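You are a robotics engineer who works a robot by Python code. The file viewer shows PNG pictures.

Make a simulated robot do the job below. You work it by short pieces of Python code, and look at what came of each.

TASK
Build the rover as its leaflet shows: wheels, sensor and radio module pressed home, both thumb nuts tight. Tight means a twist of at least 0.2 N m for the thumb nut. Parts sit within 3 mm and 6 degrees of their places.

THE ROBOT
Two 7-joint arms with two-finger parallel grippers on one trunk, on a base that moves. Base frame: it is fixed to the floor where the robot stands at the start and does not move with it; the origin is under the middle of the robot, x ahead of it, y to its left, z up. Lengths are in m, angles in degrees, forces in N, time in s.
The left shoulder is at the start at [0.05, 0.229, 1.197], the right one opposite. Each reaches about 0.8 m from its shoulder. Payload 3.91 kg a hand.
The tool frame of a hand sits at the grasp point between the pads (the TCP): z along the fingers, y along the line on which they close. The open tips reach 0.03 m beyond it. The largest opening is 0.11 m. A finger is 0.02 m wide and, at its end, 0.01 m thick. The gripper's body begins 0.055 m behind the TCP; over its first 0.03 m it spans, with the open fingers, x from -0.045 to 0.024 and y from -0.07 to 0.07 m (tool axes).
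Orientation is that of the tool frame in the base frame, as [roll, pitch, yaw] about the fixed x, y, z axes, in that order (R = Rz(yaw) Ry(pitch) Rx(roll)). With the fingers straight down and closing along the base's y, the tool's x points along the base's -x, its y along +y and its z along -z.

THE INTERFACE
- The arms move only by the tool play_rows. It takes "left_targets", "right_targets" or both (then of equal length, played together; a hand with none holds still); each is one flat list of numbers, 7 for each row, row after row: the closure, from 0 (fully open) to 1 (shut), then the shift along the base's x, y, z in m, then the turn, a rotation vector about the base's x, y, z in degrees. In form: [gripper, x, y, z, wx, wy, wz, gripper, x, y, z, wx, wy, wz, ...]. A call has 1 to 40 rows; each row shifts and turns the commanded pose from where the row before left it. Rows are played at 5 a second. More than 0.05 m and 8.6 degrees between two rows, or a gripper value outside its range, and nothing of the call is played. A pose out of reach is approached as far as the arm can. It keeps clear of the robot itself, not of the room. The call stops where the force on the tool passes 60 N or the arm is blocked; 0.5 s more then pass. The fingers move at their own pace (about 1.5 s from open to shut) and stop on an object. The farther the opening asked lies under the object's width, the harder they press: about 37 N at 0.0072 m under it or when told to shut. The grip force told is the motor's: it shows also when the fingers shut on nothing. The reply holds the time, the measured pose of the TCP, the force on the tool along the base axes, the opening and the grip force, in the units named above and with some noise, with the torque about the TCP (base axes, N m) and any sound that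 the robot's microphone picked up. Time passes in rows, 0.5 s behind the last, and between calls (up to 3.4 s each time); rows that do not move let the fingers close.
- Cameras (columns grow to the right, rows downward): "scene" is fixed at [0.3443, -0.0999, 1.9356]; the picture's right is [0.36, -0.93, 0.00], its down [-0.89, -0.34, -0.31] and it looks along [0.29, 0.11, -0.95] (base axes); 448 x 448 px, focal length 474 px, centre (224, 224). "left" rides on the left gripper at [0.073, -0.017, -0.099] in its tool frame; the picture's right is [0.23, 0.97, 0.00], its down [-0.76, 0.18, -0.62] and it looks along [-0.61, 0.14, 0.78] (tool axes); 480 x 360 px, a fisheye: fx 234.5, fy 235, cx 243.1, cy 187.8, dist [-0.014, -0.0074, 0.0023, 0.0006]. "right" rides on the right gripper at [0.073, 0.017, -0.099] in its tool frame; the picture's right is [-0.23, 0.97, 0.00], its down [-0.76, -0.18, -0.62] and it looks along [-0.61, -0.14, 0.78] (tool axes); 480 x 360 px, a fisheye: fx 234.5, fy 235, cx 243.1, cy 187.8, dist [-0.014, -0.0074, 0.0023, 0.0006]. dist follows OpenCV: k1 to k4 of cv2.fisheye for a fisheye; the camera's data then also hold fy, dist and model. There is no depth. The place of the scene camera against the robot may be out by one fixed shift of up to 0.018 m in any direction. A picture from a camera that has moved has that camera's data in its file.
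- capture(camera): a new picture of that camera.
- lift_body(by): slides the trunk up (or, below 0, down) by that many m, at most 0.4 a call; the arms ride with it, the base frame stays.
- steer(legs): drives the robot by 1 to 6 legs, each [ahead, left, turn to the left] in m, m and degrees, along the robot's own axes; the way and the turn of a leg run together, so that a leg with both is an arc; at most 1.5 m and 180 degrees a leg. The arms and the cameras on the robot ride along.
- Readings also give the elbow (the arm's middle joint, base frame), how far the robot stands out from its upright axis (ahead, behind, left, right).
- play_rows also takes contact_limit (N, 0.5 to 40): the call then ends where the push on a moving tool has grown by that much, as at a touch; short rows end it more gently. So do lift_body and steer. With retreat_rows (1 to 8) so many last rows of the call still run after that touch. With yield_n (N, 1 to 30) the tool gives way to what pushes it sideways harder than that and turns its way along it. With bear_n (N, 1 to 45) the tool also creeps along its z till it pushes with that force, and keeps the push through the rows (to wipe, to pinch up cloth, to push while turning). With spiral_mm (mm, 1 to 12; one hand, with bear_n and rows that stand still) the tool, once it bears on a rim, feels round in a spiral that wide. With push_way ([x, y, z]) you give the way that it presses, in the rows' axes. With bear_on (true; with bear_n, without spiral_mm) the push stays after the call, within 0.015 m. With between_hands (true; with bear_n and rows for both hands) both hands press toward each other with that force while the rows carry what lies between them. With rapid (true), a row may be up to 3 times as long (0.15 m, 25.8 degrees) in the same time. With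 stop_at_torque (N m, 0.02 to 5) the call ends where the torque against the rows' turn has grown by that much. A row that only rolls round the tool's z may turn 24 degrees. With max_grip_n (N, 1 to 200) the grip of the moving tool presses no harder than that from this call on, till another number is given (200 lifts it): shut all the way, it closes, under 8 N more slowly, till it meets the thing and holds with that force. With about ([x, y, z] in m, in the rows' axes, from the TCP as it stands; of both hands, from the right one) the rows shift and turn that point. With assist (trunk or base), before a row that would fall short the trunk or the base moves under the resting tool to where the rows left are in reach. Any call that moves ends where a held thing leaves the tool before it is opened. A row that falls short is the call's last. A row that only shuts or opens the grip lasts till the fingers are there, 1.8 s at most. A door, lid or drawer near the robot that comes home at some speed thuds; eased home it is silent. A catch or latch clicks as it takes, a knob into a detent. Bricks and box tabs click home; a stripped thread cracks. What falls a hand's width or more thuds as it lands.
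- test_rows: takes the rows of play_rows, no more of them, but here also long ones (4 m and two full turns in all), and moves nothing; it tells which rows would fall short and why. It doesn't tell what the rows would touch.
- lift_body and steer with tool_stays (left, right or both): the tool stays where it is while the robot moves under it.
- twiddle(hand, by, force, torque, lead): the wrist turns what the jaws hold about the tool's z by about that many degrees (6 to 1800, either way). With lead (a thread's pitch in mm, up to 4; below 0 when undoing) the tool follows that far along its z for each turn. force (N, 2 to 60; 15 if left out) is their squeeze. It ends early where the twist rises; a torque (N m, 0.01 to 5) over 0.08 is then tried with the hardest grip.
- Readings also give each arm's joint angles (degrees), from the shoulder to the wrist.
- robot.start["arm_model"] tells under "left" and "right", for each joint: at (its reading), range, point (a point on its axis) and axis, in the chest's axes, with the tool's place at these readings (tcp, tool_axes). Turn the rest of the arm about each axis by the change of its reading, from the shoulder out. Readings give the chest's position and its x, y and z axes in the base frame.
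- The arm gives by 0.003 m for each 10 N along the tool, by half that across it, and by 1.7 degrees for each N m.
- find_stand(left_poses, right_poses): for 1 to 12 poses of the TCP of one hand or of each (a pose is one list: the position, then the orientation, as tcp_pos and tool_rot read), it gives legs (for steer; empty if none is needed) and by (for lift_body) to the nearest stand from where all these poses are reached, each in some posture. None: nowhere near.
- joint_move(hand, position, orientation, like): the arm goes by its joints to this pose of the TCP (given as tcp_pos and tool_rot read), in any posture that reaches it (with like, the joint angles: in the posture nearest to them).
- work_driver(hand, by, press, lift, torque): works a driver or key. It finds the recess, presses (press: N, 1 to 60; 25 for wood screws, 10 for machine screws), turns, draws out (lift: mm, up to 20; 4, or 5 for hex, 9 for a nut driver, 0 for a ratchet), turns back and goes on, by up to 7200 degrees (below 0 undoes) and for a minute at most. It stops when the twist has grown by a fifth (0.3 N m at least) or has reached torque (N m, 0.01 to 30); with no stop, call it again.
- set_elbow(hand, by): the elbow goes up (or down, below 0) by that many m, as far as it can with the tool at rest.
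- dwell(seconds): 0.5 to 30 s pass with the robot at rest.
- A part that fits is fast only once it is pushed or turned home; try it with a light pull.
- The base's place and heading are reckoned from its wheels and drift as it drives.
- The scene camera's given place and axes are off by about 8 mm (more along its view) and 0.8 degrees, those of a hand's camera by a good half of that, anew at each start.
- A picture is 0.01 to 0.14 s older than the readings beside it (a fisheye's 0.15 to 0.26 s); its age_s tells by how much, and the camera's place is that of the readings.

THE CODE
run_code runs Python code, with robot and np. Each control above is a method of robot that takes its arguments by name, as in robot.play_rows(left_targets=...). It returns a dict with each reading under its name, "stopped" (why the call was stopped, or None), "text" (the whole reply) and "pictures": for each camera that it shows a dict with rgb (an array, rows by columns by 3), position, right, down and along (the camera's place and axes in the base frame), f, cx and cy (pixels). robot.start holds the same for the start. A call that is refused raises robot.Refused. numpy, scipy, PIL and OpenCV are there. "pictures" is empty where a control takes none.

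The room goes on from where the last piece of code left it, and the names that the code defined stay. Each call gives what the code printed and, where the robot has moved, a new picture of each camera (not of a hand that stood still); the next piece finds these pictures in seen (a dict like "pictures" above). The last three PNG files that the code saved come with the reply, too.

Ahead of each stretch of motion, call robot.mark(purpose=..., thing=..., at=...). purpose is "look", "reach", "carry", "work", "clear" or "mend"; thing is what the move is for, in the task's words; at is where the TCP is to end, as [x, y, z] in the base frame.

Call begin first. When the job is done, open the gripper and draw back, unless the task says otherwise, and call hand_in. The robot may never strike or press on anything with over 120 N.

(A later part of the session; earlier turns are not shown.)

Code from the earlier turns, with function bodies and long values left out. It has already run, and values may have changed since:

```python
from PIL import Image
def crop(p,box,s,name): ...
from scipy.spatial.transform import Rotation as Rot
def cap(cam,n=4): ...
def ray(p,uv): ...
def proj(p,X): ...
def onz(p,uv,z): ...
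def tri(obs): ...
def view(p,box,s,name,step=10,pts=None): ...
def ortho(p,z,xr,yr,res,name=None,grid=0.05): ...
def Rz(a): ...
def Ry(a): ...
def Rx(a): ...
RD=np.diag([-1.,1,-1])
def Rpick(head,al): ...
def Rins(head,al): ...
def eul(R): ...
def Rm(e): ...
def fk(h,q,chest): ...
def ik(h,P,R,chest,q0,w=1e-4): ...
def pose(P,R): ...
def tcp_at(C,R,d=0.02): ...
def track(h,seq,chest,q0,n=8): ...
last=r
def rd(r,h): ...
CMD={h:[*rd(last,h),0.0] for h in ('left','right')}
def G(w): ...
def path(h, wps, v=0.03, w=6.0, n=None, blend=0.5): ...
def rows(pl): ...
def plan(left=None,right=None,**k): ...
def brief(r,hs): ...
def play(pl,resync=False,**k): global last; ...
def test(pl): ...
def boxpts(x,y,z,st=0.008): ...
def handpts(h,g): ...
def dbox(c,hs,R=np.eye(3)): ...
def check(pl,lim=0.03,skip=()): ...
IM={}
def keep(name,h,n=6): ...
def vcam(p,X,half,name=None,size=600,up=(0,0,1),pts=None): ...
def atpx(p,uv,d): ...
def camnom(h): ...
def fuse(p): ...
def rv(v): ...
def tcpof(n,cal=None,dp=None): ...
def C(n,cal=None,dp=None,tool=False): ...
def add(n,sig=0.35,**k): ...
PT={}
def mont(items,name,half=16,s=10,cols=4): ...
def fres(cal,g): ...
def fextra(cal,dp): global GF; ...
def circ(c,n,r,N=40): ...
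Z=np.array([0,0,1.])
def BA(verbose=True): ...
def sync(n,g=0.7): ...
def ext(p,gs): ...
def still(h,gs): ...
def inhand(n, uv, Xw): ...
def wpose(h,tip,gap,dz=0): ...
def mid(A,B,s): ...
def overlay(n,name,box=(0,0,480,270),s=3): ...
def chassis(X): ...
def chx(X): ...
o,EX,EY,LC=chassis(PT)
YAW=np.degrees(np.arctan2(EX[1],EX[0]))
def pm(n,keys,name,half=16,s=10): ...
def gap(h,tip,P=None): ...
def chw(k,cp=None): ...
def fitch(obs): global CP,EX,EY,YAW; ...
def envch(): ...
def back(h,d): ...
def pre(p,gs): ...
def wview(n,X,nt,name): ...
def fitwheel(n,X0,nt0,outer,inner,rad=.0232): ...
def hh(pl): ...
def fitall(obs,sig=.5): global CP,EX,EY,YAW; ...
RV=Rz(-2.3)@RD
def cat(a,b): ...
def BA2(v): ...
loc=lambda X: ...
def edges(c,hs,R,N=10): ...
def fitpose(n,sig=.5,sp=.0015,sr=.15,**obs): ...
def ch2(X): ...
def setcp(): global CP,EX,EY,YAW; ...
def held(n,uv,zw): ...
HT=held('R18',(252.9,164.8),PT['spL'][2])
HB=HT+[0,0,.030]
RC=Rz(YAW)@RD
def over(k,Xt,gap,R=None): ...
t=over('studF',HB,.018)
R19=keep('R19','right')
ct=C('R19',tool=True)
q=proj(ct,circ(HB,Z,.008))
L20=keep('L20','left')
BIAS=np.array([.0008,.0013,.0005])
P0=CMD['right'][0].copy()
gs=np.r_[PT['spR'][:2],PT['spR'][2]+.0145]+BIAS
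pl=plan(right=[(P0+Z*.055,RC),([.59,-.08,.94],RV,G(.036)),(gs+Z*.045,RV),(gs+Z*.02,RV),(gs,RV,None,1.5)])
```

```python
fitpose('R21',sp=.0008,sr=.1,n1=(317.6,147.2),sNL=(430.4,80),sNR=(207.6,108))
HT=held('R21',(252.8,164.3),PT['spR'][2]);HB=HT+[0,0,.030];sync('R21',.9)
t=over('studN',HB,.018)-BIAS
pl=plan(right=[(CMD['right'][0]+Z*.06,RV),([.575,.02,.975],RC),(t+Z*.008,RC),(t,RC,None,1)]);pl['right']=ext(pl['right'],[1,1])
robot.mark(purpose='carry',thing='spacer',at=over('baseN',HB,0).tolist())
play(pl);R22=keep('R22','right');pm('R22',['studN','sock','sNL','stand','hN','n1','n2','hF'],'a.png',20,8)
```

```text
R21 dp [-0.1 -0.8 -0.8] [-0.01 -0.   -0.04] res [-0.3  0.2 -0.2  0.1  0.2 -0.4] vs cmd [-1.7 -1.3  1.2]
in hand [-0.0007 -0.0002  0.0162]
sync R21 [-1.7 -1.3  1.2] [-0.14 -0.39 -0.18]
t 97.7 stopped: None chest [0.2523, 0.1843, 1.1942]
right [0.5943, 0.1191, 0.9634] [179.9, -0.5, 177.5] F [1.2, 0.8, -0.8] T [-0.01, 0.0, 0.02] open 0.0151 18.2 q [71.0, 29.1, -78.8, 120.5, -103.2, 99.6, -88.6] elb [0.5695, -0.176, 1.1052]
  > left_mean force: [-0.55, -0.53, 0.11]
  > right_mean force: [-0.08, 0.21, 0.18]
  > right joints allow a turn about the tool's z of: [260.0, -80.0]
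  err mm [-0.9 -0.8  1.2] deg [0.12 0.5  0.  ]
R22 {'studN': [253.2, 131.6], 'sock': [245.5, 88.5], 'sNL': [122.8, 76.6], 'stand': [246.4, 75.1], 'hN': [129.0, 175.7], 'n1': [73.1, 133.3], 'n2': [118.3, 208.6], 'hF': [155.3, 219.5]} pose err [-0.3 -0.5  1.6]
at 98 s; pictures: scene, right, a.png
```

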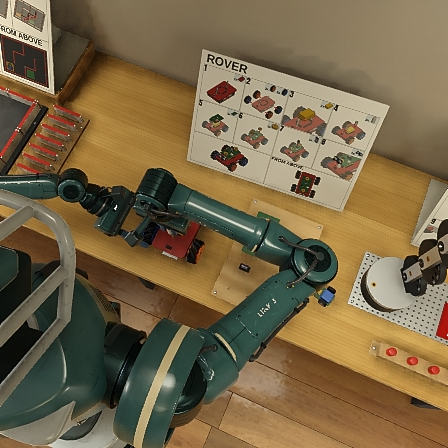

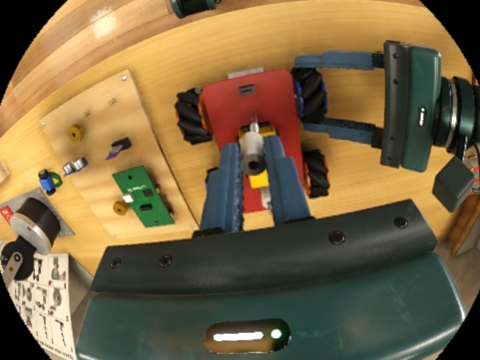

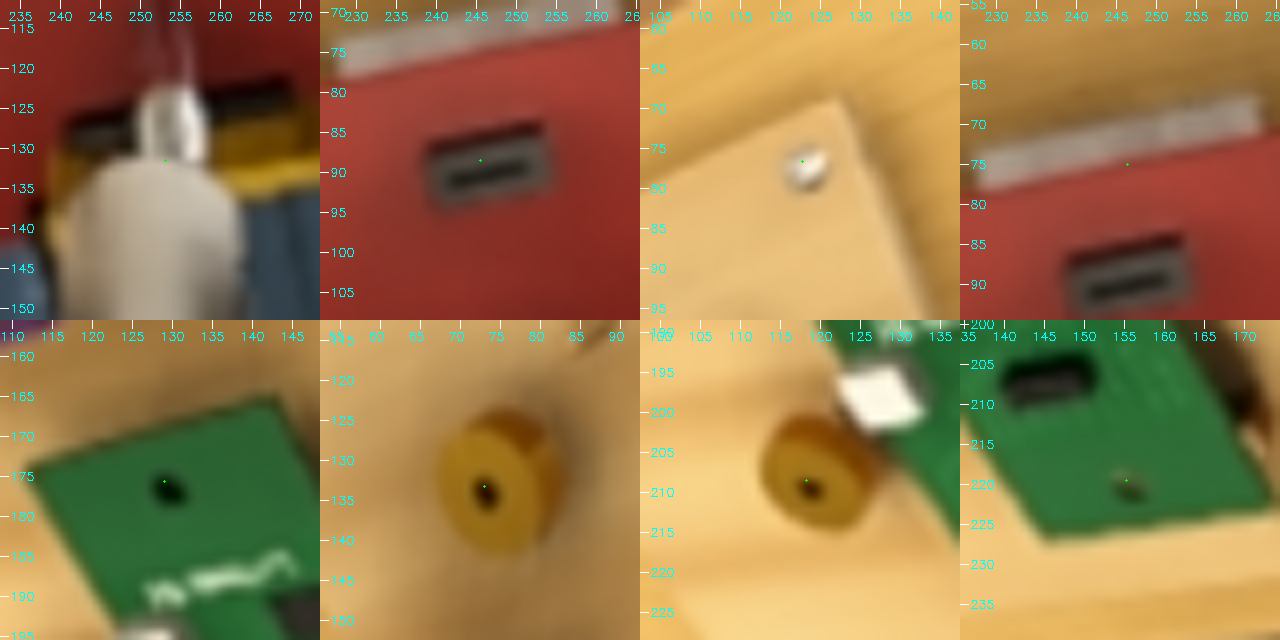

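```python
fitpose('R22',sp=.0009,sr=.1,sock=(246.5,90),sNL=(123.4,77.4),hN=(129.6,177),n1=(73.3,134.3),n2=(118.8,209.7),hF=(155.8,220.8));sync('R22',1.0);print(proj(C('R22'),PT['studN']-Z*.007),'seen u 254')
pl=plan(right=[(over('studN',HB,.007),RC),(over('baseN',HB,-.004),RC)],v=.005)
play(pl,contact_limit=4);print('bottom z',rd(last,'right')[0][2]-HB[2]);L23=keep('L23','left');view(L23,(60,0,340,110),5,'b.png');brief(last,['left'])
```

```text
R22 dp [-1.2 -0.5 -0.7] [ 0.02  0.06 -0.02] res [-0.1 -0.1 -0.2  0.2 -0.1 -0.2  0.1 -0.1 -0.  -0.1  0.  -0.3] vs cmd [-1.5 -1.   0.9]
sync R22 [-1.5 -1.   0.9] [0.11 0.47 0.02]
[253.8577 129.6179] seen u 254
t 99.6 stopped: stopped in row 7 (right hand): the force on the tool changed by as much as was asked; the commanded pose now lies on the row's line, as far along as the tool got chest [0.2524, 0.1843, 1.1942]
right [0.5971, 0.1231, 0.9438] [-179.8, 0.4, 177.5] F [0.8, 0.1, -1.1] T [-0.02, 0.01, 0.01] open 0.0151 18.0 q [69.5, 28.5, -80.9, 119.3, -106.5, 97.9, -89.1] elb [0.5716, -0.1729, 1.0994]
  > right joints allow a turn about the tool's z of: [260.0, -80.0]
  > stopped in row 7 (right hand): the force on the tool changed by as much as was asked; the commanded pose now lies on the row's line, as far along as the tool got
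bottom z 0.8976249881312858
t 99.6 stopped: stopped in row 7 (right hand): the force on the tool changed by as much as was asked; the commanded pose now lies on the row's line, as far along as the tool got chest [0.2524, 0.1843, 1.1942]
left [0.5946, 0.2001, 0.8513] [180.0, -54.3, -92.8] F [0.7, 0.3, -0.6] T [0.01, 0.01, 0.03] open 0.0574 36.2 q [38.9, 43.2, -73.6, 109.4, 88.8, -39.2, 129.2] elb [0.4545, 0.6114, 1.013]
  > right joints allow a turn about the tool's z of: [260.0, -80.0]
  > stopped in row 7 (right hand): the force on the tool changed by as much as was asked; the commanded pose now lies on the row's line, as far along as the tool got
at 100 s; pictures: scene, right, b.png
```

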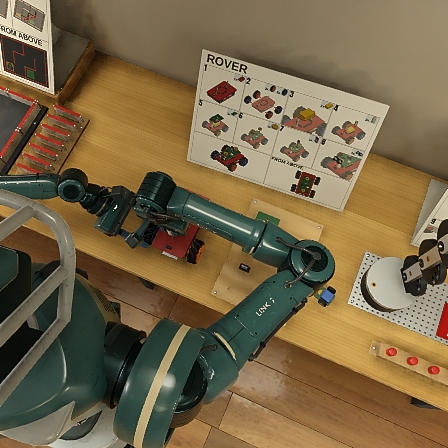

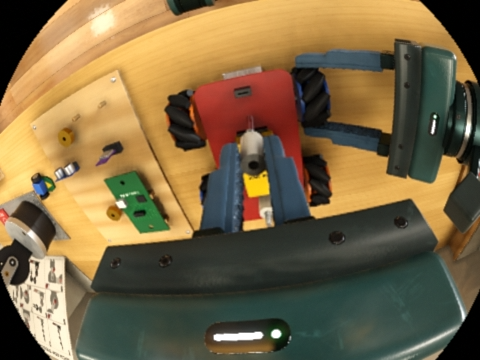

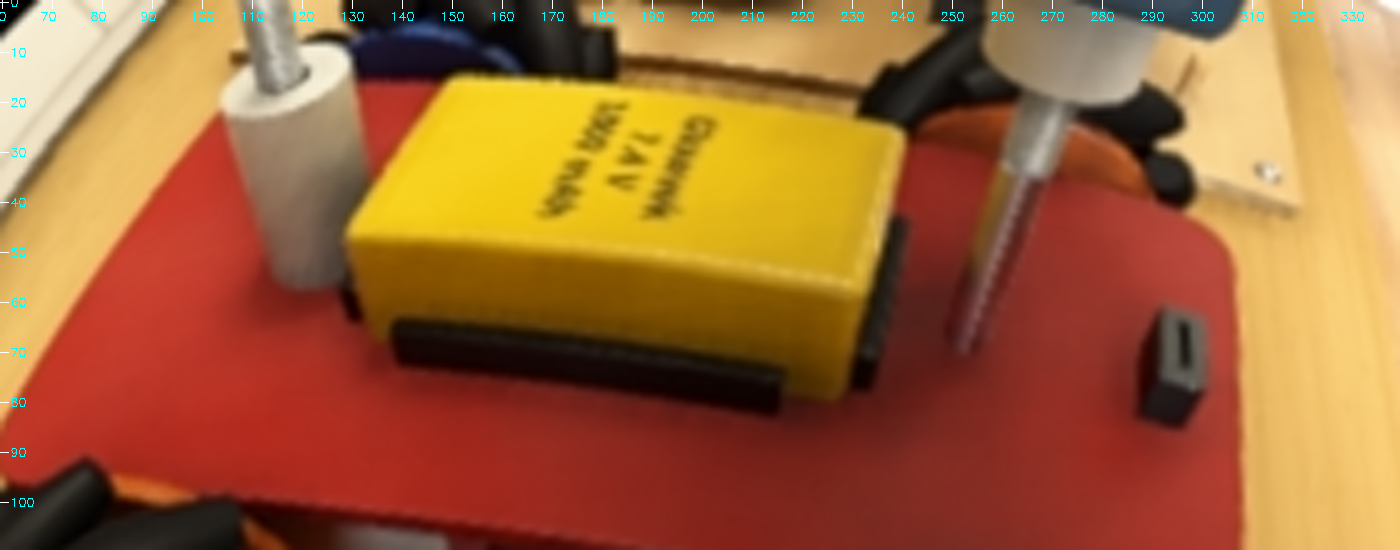

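```python
R23=keep('R23','right');pm('R23',['studN','sock','sNL','baseN','hN','n1','n2','hF'],'a.png',20,8)
view(L23,(240,0,310,45),14,'b.png',pts=proj(C('L13'),np.vstack([circ(PT['studN'],Z,.008),circ(PT['studN']-Z*.014,Z,.003)])))
P,R=tcpof('R23');print(P+R@HB-PT['studN'])
```

```text
R23 {'studN': [249.3, 140.5], 'sock': [241.4, 91.3], 'sNL': [111.8, 78.4], 'baseN': [248.2, 116.9], 'hN': [121.2, 181.9], 'n1': [63.0, 138.1], 'n2': [111.9, 214.7], 'hF': [149.8, 226.1]} pose err [ 0.2 -0.7 -0.2]
[ 0.0016  0.0011 -0.001 ]
at 100 s; pictures: a.png, b.png
```

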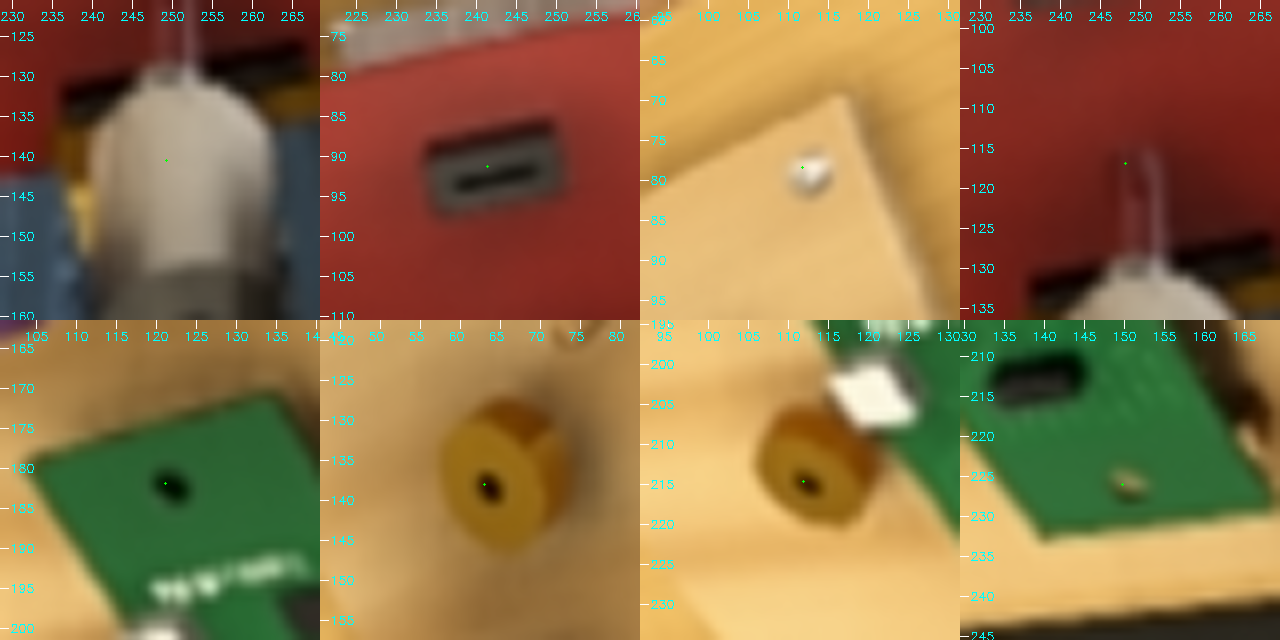

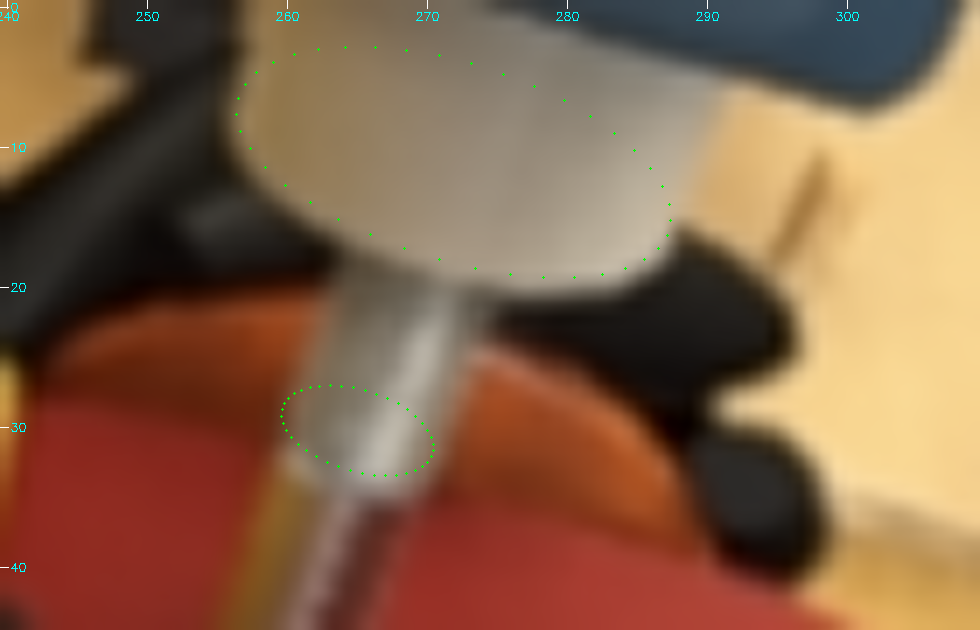

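```python
fitpose('R23',sp=.0009,sr=.1,sock=(242.6,92.7),sNL=(112.8,79.2),hN=(121.8,182.4),n1=(63.7,138.5),n2=(112.4,215),hF=(150.5,226.3),baseN=(249.7,118))
P,R=tcpof('R23');e=P+R@HB-PT['studN'];print(e)
P0=CMD['right'][0]+[-.0005,-.0005,0]
pl=plan(right=[(P0,None,None,1),(P0-Z*.05,None)],v=.005,blend=0)
play(pl,contact_limit=6);print('bottom z',rd(last,'right')[0][2]-HB[2]);L24=keep('L24','left');view(L24,(60,0,340,110),5,'b.png')
```

```text
R23 dp [-1.2 -0.6 -0.1] [-0.02  0.01  0.02] res [ 0.  -0.3 -0.1 -0.2  0.2  0.  -0.   0.   0.2  0.1  0.   0.2 -0.4 -0. ] vs cmd [-0.9 -1.3 -0.2]
[ 0.0004  0.0004 -0.0011]
t 102.9 stopped: stopped in row 14 (right hand): the force on the tool changed by as much as was asked; the commanded pose now lies on the row's line, as far along as the tool got chest [0.2523, 0.1843, 1.1941]
right [0.5968, 0.1206, 0.8997] [-179.8, 0.4, 177.5] F [-0.1, 0.3, 0.8] T [0.0, 0.04, 0.0] open 0.0151 17.3 q [65.5, 28.8, -85.1, 117.0, -112.6, 93.4, -90.7] elb [0.5588, -0.1769, 1.08]
  > right joints allow a turn about the tool's z of: [270.0, -80.0]
  > stopped in row 14 (right hand): the force on the tool changed by as much as was asked; the commanded pose now lies on the row's line, as far along as the tool got
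bottom z 0.8535249881312859
at 103 s; pictures: scene, right, b.png
```

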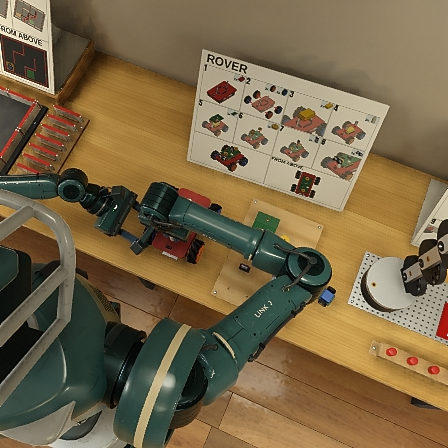

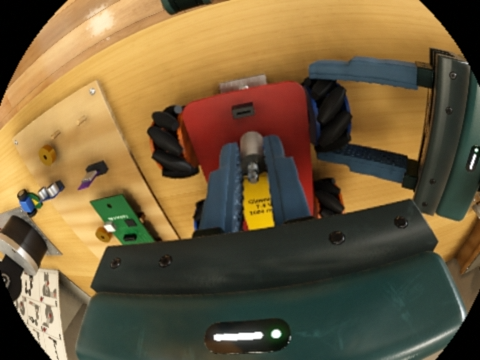

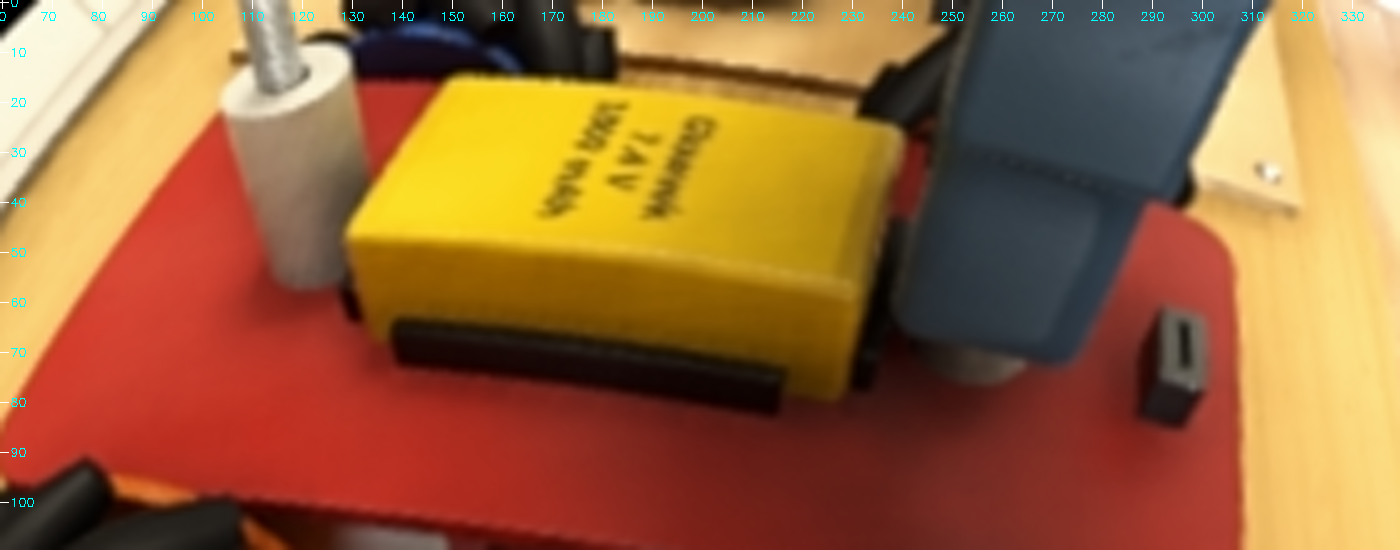

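```python
a=ortho(C('R16'),.817,(.62,.76),(-.15,-.02),.00022,grid=.02);b=ortho(C('R19'),.817,(.62,.76),(-.15,-.02),.00022,grid=.02)
Image.fromarray(np.hstack([a,b])).save('a.png');ortho(C('R13'),.817,(.62,.76),(-.15,-.02),.00022,'b.png',grid=.02)
```

```text
at 103 s; pictures: a.png, b.png
```

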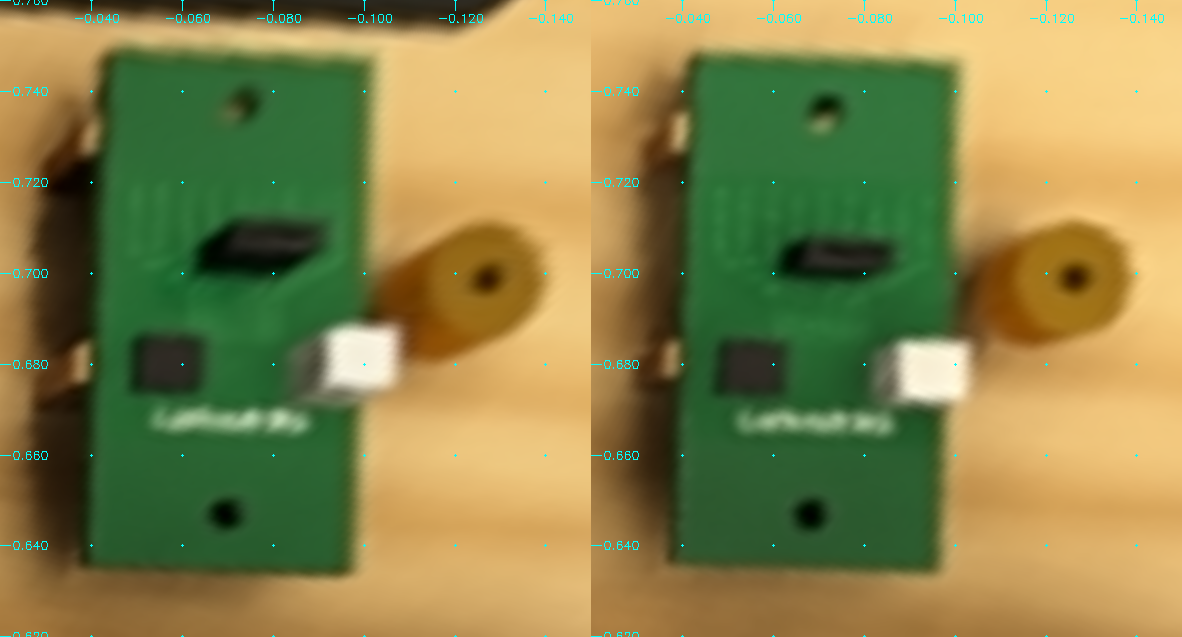

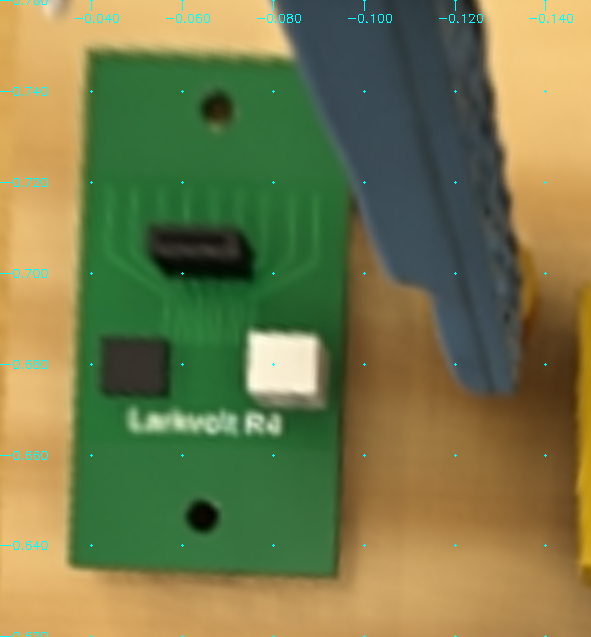

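```python
a=PT['hF']-PT['hN'];KY=np.degrees(np.arctan2(a[1],a[0]));RK=Rz(KY)@RD;KC=(PT['hF']+PT['hN'])/2;print(KC,KY)
gk=KC+Rz(KY)[:,0]*.011+Z*.0235
P0=CMD['right'][0].copy();CMD['right'][2]=G(.03)
pl=plan(right=[(P0+Z*.05,RC),([.675,-.02,.93],RK,G(.064)),(gk+Z*.04+BIAS*.5,RK),(gk+Z*.018+BIAS*.5,RK,None,1.5)])
pl['right']=ext(pre(pl['right'],[G(.03)]*2),[G(.064)]*2);check(pl,.012)
robot.mark(purpose='reach',thing='circuit board',at=gk.tolist())
play(pl);R25=keep('R25','right');pm('R25',['hN','hF','kNR','kNL','kFL','kFR','bs','raR'],'a.png',20,8)
```

```text
[ 0.6893 -0.0677  0.82  ] -2.288273401814371
right 18 rows; q [  64.   52.  -81.  100. -108.   81. -129.] e 0.0 elbow [ 0.4898 -0.2754  1.1041] {'finger-studs': (0.0111, 4), 'finger-tray': (-0.0052, 18), 'finger-board': (0.0052, 18)}
t 106.8 stopped: None chest [0.2524, 0.1843, 1.1942]
right [0.7011, -0.0641, 0.8612] [179.9, -0.4, 177.4] F [-0.4, 0.3, -0.9] T [0.03, -0.03, -0.01] open 0.0645 0.0 q [63.2, 51.5, -80.6, 99.6, -108.0, 81.3, -129.2] elb [0.4919, -0.2759, 1.1038]
  > left_mean force: [0.27, -0.19, 0.04]
  > right_mean force: [-0.09, -0.21, -0.12]
  > right joints allow a turn about the tool's z of: [320.0, -40.0]
  err mm [ 0.4  3.4 -0.6] deg [ 0.12  0.4  -0.31]
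R25 {'hN': [226.3, 66.1], 'hF': [255.7, 180.8], 'kNR': [174.9, 61.3], 'kNL': [269.2, 37.6], 'kFL': [293.7, 185.8], 'kFR': [223.7, 198.6], 'bs': [245.9, 147.2], 'raR': [193.1, -7.6]} pose err [0.9 2.8 0.1]
at 107 s; pictures: scene, right, a.png
```

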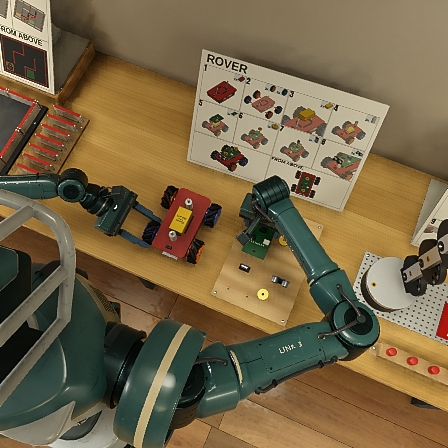

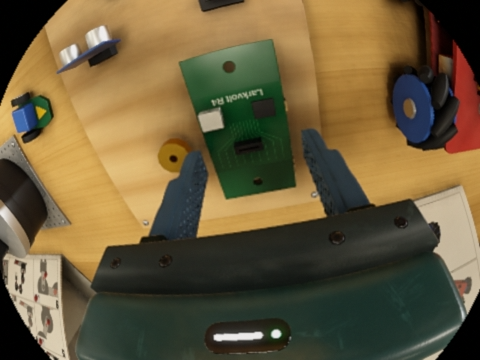

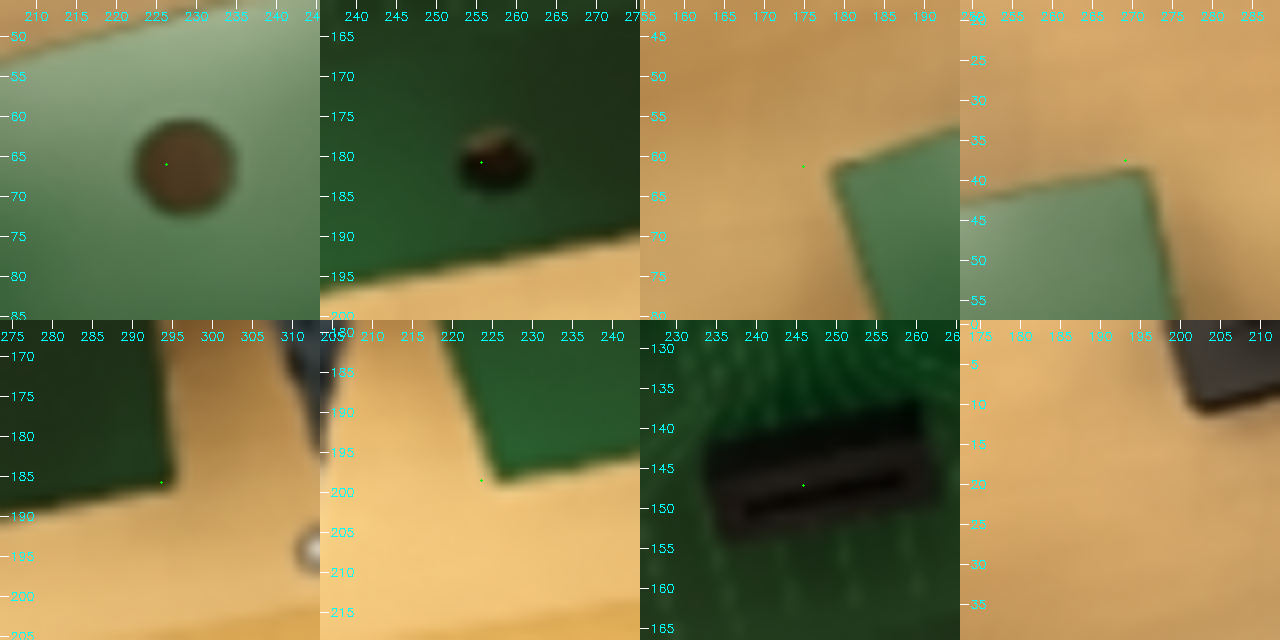

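```python
def sync(n,g=0.8,gr=0.35):
    h=IM[n]['hand'];P,R=tcpof(n);e=P-CMD[h][0];w=Rot.from_matrix(R@CMD[h][1].T).as_rotvec()
    CMD[h][0]=CMD[h][0]+g*e;CMD[h][1]=rv(gr*w)@CMD[h][1];print('sync',n,np.round(e*1e3,1),np.round(np.degrees(w),2))
fitpose('R25',sp=.001,sr=.1,hN=(228.6,66.4),hF=(257.5,180.8),kNR=(177.8,61.5),kNL=(272,38.1),kFL=(295.7,186.5),kFR=(225.6,198.9));sync('R25',.9,.5)
print('board socket',tri([(C('R25'),(248.5,148.3)),(C('R13'),(369.7,150.3))]))
pl=plan(right=[(gk+Z*.011,RK),(gk,RK)],v=.008);pl['right']=ext(pl['right'],[G(.064),1,1,1])
play(pl,max_grip_n=22);R26=keep('R26','right');pm('R26',['hN','hF','kNR','kNL','kFL','kFR','bs','n2'],'a.png',20,8)
```

```text
R25 dp [-0.6 -1.4 -0.1] [-0.02  0.02  0.02] res [ 0.3  0.   0.2  0.3 -0.4 -0.  -0.2  0.  -0.2 -0.4 -0.  -0. ] vs cmd [0.2 1.4 0. ]
sync R25 [0.2 1.4 0. ] [ 0.11  0.37 -0.24]
board socket (array([ 0.6995, -0.0682,  0.8277]), [array([-0. , -0.3]), array([-0. ,  0.3])])
t 108.9 stopped: None chest [0.2524, 0.1843, 1.1942]
right [0.7011, -0.0661, 0.8445] [179.7, -0.3, 177.7] F [0.2, -0.2, -1.2] T [0.02, -0.02, -0.04] open 0.057 21.5 q [61.6, 51.0, -81.3, 98.1, -109.3, 79.2, -129.9] elb [0.4894, -0.2723, 1.0998]
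  > left_mean force: [0.23, -0.12, -0.32]
  > right_mean force: [0.12, -0.06, 0.1]
  > right joints allow a turn about the tool's z of: [330.0, -40.0]
  err mm [0.8 2.1 1. ] deg [ 0.31  0.29 -0.01]
R26 {'hN': [228.2, 68.9], 'hF': [259.3, 194.2], 'kNR': [170.2, 63.4], 'kNL': [277.0, 37.2], 'kFL': [300.0, 199.3], 'kFR': [224.5, 212.5], 'bs': [249.5, 159.7], 'n2': [167.6, 170.1]} pose err [1.5 1.3 1.1]
at 109 s; pictures: scene, right, a.png
```

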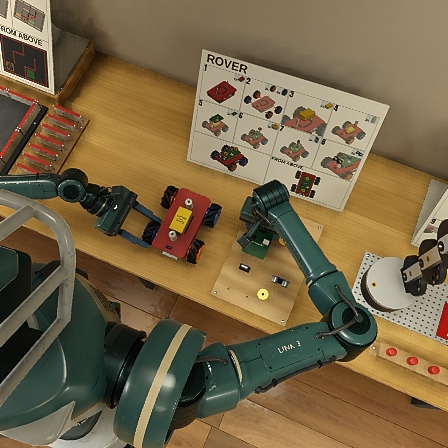

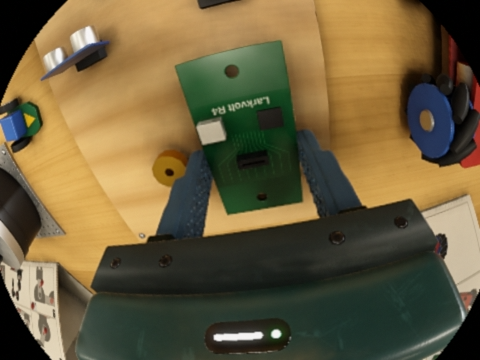

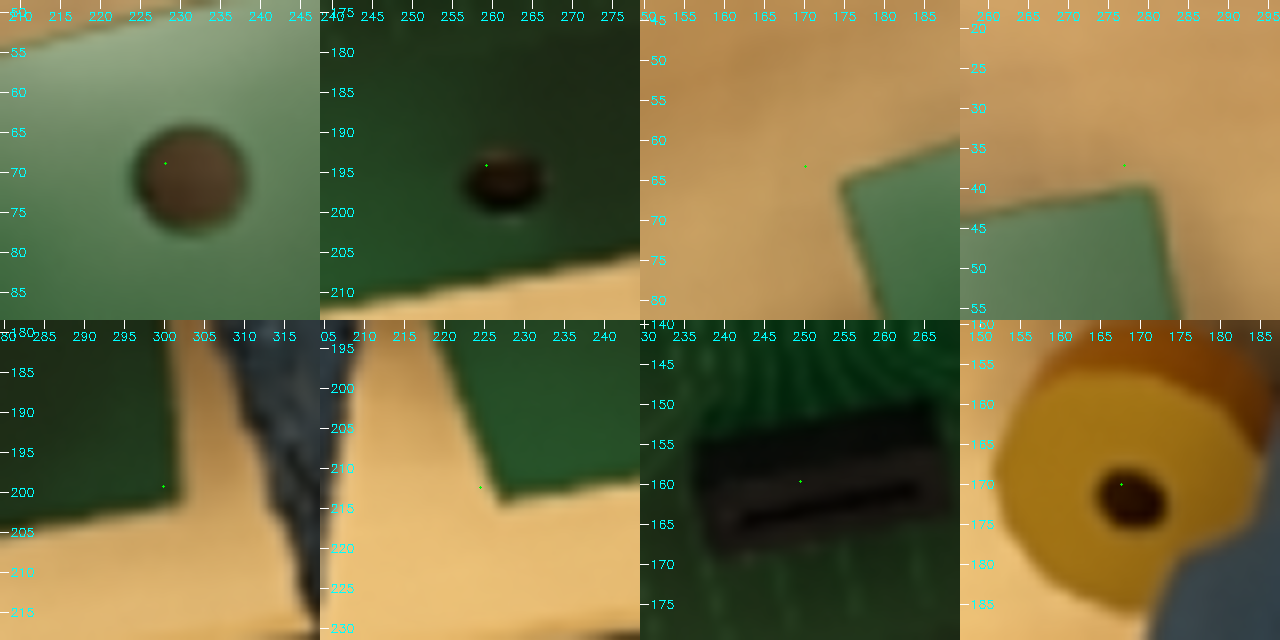

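```python
fitpose('R26',sp=.0015,sr=.15,hN=(231.2,71.1),hF=(261.6,196.5),kNR=(173.9,65.1),kNL=(281,39.4),kFL=(302.5,201.8),kFR=(226.7,214.7))
P,R=tcpof('R26');KH={k:R.T@(PT[k]-P) for k in('hN','hF','kNR','kNL','kFL','kFR')};print(KH)
PT['bs']=tri([(C('R25'),(248.5,148.3)),(C('R13'),(369.7,150.3)),(C('R26'),(252.8,162.7))])[0];BS=(PT['bs']-KC)@Rz(KY);print('socket on board',BS)
sync('R26',.5)
def kpose(gap):
    a=KH['hF']-KH['hN'];w=RD@a;R=Rz(YAW-np.degrees(np.arctan2(w[1],w[0])))@RD
    return (PT['studF']+PT['studN'])/2+Z*gap-R@(KH['hF']+KH['hN'])/2,R
t,Rk=kpose(.010);t=t-BIAS*.5
pl=plan(right=[(CMD['right'][0]+Z*.06,RK),([.675,.02,.955],Rk),(t+Z*.015,Rk),(t,Rk,None,2)]);pl['right']=ext(pl['right'],[1,1])
robot.mark(purpose='carry',thing='circuit board',at=kpose(-.013)[0].tolist())
play(pl);R27=keep('R27','right');L27=keep('L27','left');pm('R27',['studN','studF','sock','sNL','n1','n2','sFL','sFR'],'a.png',20,8);view(L27,(60,0,340,110),5,'b.png')
print({k:proj(C('R27',tool=True),v) for k,v in KH.items()})
```

```text
R26 dp [-1.5 -1.4 -1.1] [-0.03  0.07  0.07] res [ 0.5  0.   0.2 -0.  -0.7  0.  -0.1  0.2 -0.2 -0.3  0.1 -0.1] vs cmd [ 0.  -0.2  0. ]
{'hN': array([0.0548, 0.0001, 0.0238]), 'hF': array([-0.0331,  0.0001,  0.0234]), 'kNR': array([ 0.067 , -0.0294,  0.0239]), 'kNL': array([0.0669, 0.0288, 0.0241]), 'kFL': array([-0.0447,  0.0286,  0.0234]), 'kFR': array([-0.045 , -0.0288,  0.0232])}
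socket on board [ 0.0102 -0.0001  0.0077]
sync R26 [ 0.  -0.2  0. ] [0.17 0.33 0.06]
t 112.2 stopped: None chest [0.2524, 0.1843, 1.1942]
right [0.6511, 0.1199, 0.9314] [179.8, -0.1, 177.7] F [0.2, -0.4, -0.8] T [0.01, 0.02, 0.01] open 0.057 20.9 q [70.0, 27.7, -80.6, 107.9, -106.7, 95.0, -99.5] elb [0.5727, -0.1703, 1.0995]
  > left_mean force: [0.21, -0.32, -0.01]
  > right_mean force: [-0.22, -0.12, -0.38]
  > right joints allow a turn about the tool's z of: [280.0, -70.0]
  err mm [ 0.   2.1 -0.4] deg [0.2  0.09 0.14]
R27 {'studN': [230.5, 69.8], 'studF': [259.0, 188.5], 'sock': [224.3, 27.9], 'sNL': [91.8, 39.1], 'n1': [40.9, 108.0], 'n2': [90.0, 194.8], 'sFL': [171.7, 214.1], 'sFR': [90.0, 226.3]} pose err [-0.2  2.1  0.4]
{'hN': array([231.7289,  71.1351]), 'hF': array([261.7957, 196.4868]), 'kNR': array([173.1812,  65.1255]), 'kNL': array([280.9111,  39.5516]), 'kFL': array([302.3309, 201.4906]), 'kFR': array([226.8215, 214.5779])}
at 112 s; pictures: scene, right, a.png, b.png
```

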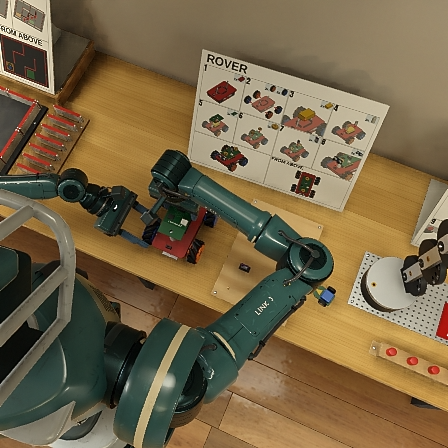

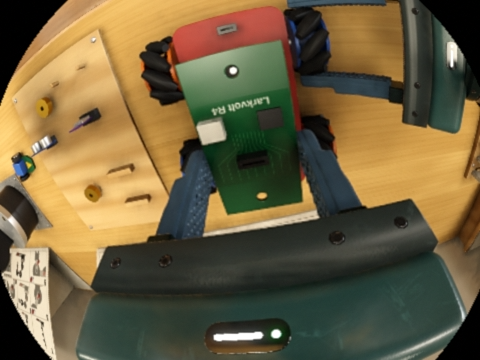

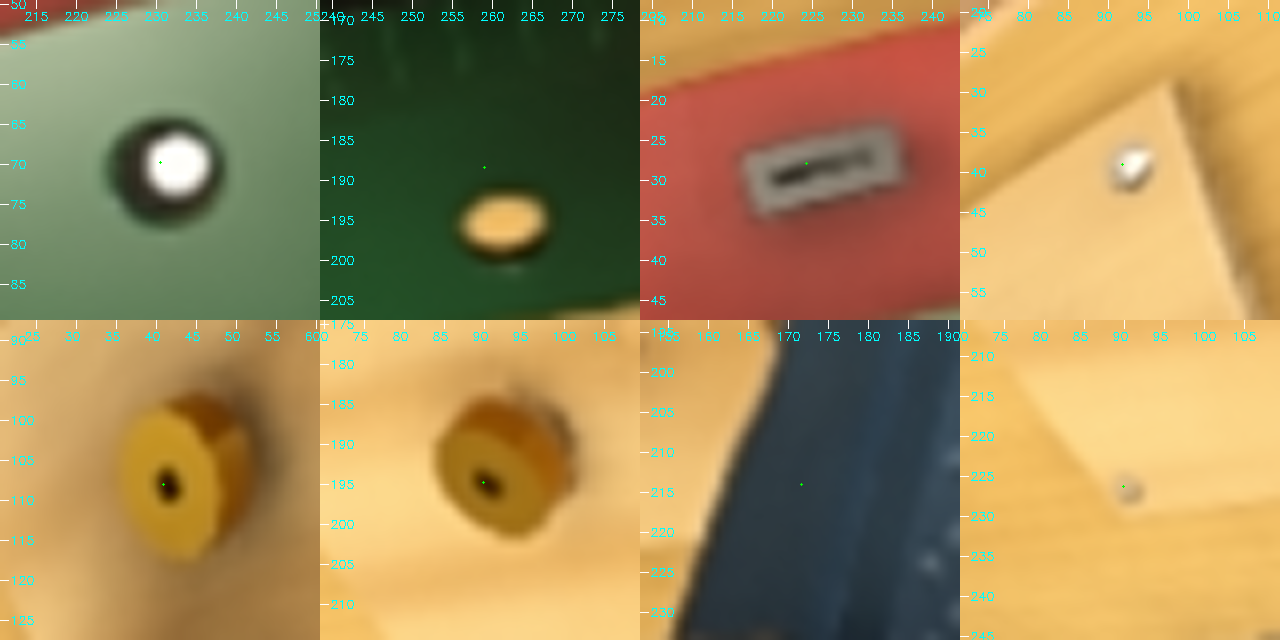

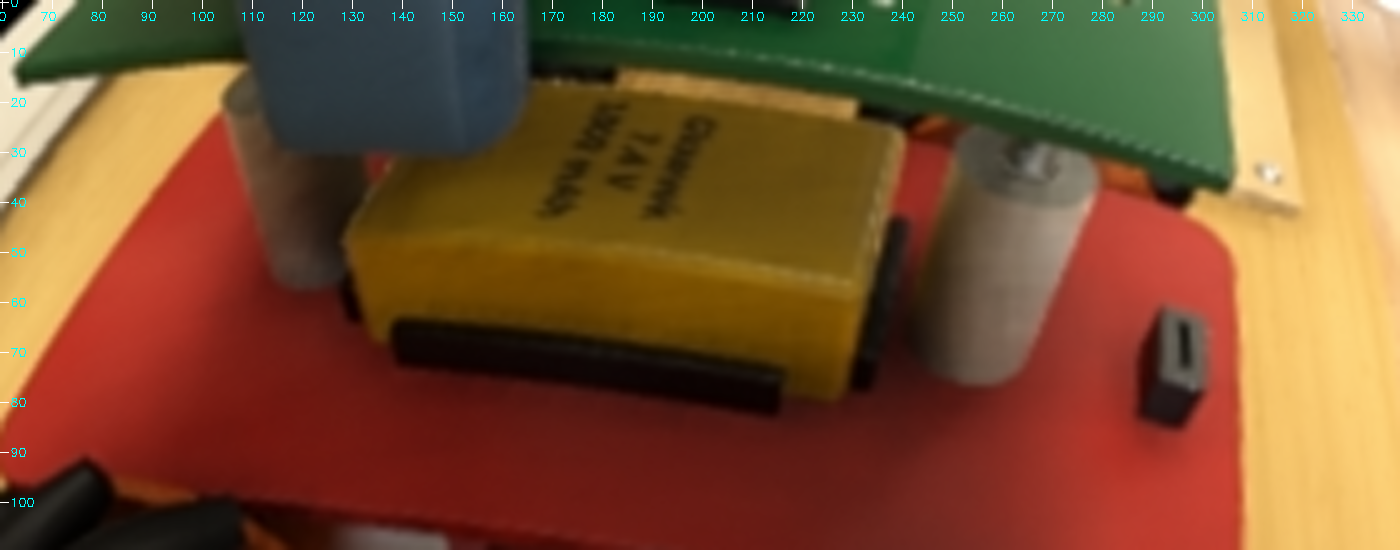

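```python
fitpose('R27',sp=.001,sr=.1,studN=(232.5,70),sock=(226.3,28.6),sNL=(92.9,39.4),n1=(41.4,108.1),n2=(90.6,195),sFR=(90.5,226.7))
P,R=tcpof('R27');e=[P+R@KH[a]-PT[b] for a,b in(('hN','studN'),('hF','studF'))];print(e)
d=-np.mean(e,0)*[1,1,0];dy=np.degrees((e[0]-e[1])@EY/.088);print(d,dy)
P0=CMD['right'][0]+d;R0_=Rz(dy*.7)@CMD['right'][1]
pl=plan(right=[(P0-Z*.004,R0_),(P0-Z*.028,R0_)],v=.004)
play(pl,contact_limit=5);print('board top z',rd(last,'right')[0][2]-.0236);L28=keep('L28','left');view(L28,(60,0,340,110),5,'b.png')
```

```text
R27 dp [-0.6 -1.   0.1] [ 0.01  0.04 -0.  ] res [ 0.1  0.3 -0.3 -0.2 -0.2 -0.2  0.2  0.   0.   0.   0.  -0.2] vs cmd [-0.8  1.   0.5]
[array([-0.0012,  0.0003,  0.0102]), array([-0.0012,  0.0005,  0.0104])]
[ 0.0012 -0.0004 -0.    ] -0.14922239542758767
t 114.6 stopped: stopped in row 9 (right hand): the force on the tool changed by as much as was asked; the commanded pose now lies on the row's line, as far along as the tool got chest [0.2523, 0.1843, 1.1941]
right [0.6519, 0.1189, 0.9093] [179.8, -0.1, 177.6] F [0.2, 0.5, 1.1] T [0.0, 0.03, -0.01] open 0.057 21.4 q [68.2, 27.7, -82.2, 106.5, -109.0, 92.7, -100.5] elb [0.5685, -0.1687, 1.0934]
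  > right joints allow a turn about the tool's z of: [280.0, -70.0]
  > stopped in row 9 (right hand): the force on the tool changed by as much as was asked; the commanded pose now lies on the row's line, as far along as the tool got
board top z 0.8857
at 115 s; pictures: scene, right, b.png
```

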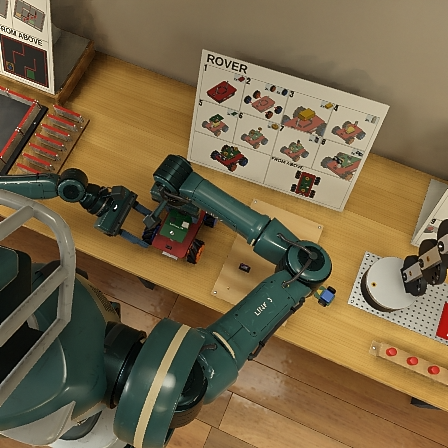

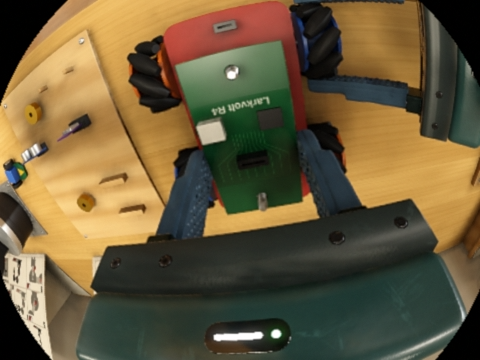

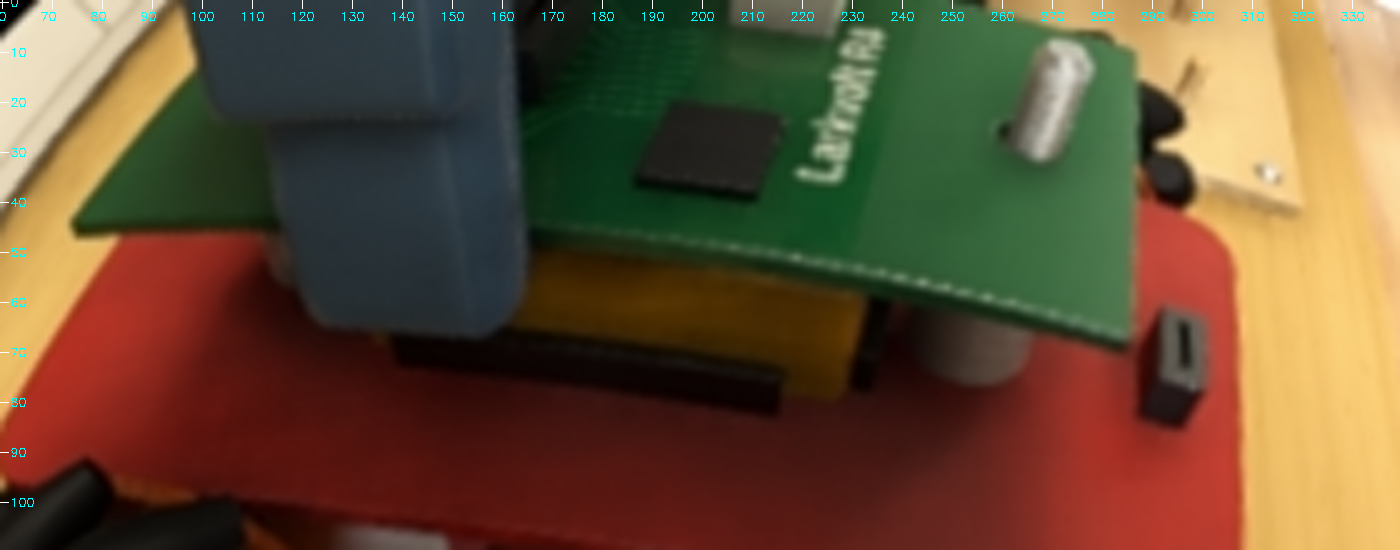

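```python
from scipy.spatial import cKDTree
PL_,RL_=rd(last,'left');TL=cKDTree(np.vstack(list(handpts('left',.48).values())+[boxpts((.03,.08),(-.025,-.0),(-.14,-.12))])@RL_.T+PL_)
for k in('studF','studN'): print(k,[round(float(TL.query(np.vstack(list(handpts('right',.7).values()))@(Rz(-a)@RC).T+np.r_[PT[k][:2],.92])[0].min()),3) for a in range(-60,281,20)])
P0=CMD['right'][0].copy();CMD['right'][0]=P0-[.0007,.001,0];P0=CMD['right'][0].copy();CMD['right'][2]=G(.07)
gn=np.r_[PT['n2'][:2],PT['n2'][2]+.021]
pl=plan(right=[(P0+Z*.04,RC),([.685,-.06,.925],RV,G(.044)),(gn+Z*.04+BIAS*.3,RV),(gn+Z*.018+BIAS*.3,RV,None,1.5)])
pl['right']=ext(pre(pl['right'],[G(.07)]*2),[G(.044)]*2);check(pl,.012)
robot.mark(purpose='reach',thing='thumb nut',at=gn.tolist())
play(pl);R29=keep('R29','right');pm('R29',['n2','sFR','sFL','pFL'],'a.png',24,8);L29=keep('L29','left');view(L29,(60,0,340,110),5,'b.png')
```

```text
studF [0.046, 0.048, 0.047, 0.047, 0.039, 0.025, 0.029, 0.045, 0.06, 0.046, 0.048, 0.047, 0.047, 0.061, 0.061, 0.066, 0.061, 0.06]
studN [0.043, 0.035, 0.028, 0.033, 0.028, 0.032, 0.021, 0.017, 0.021, 0.033, 0.035, 0.028, 0.033, 0.028, 0.032, 0.043, 0.046, 0.047]
right 19 rows; q [  62.   59.  -80.   98. -106.   78. -138.] e 0.0 elbow [ 0.4614 -0.2988  1.1129] {'finger-wFL': (0.01, 2), 'finger-wFR': (0.0096, 0), 'finger-tray': (-0.0097, 17), 'finger-board': (0.0003, 17)}
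t 118.7 stopped: None chest [0.2524, 0.1844, 1.1942]
right [0.6973, -0.1247, 0.8592] [-179.8, 0.4, 177.4] F [-0.1, -0.6, 0.4] T [-0.01, 0.04, 0.0] open 0.0451 0.1 q [61.7, 59.0, -79.5, 98.8, -106.9, 78.4, -137.0] elb [0.4587, -0.2979, 1.1123]
  > left_mean force: [-0.17, 0.32, -0.38]
  > right_mean force: [0.53, -0.25, 0.01]
  > right joints allow a turn about the tool's z of: [310.0, -30.0]
  err mm [-0.6  0.4  1.9] deg [-0.22 -0.39 -0.3 ]
R29 {'n2': [251.2, 143.6], 'sFR': [196.6, 215.8], 'sFL': [373.9, 184.3], 'pFL': [90.6, 216.4]} pose err [-0.1  0.   1.6]
at 119 s; pictures: scene, right, a.png, b.png
```

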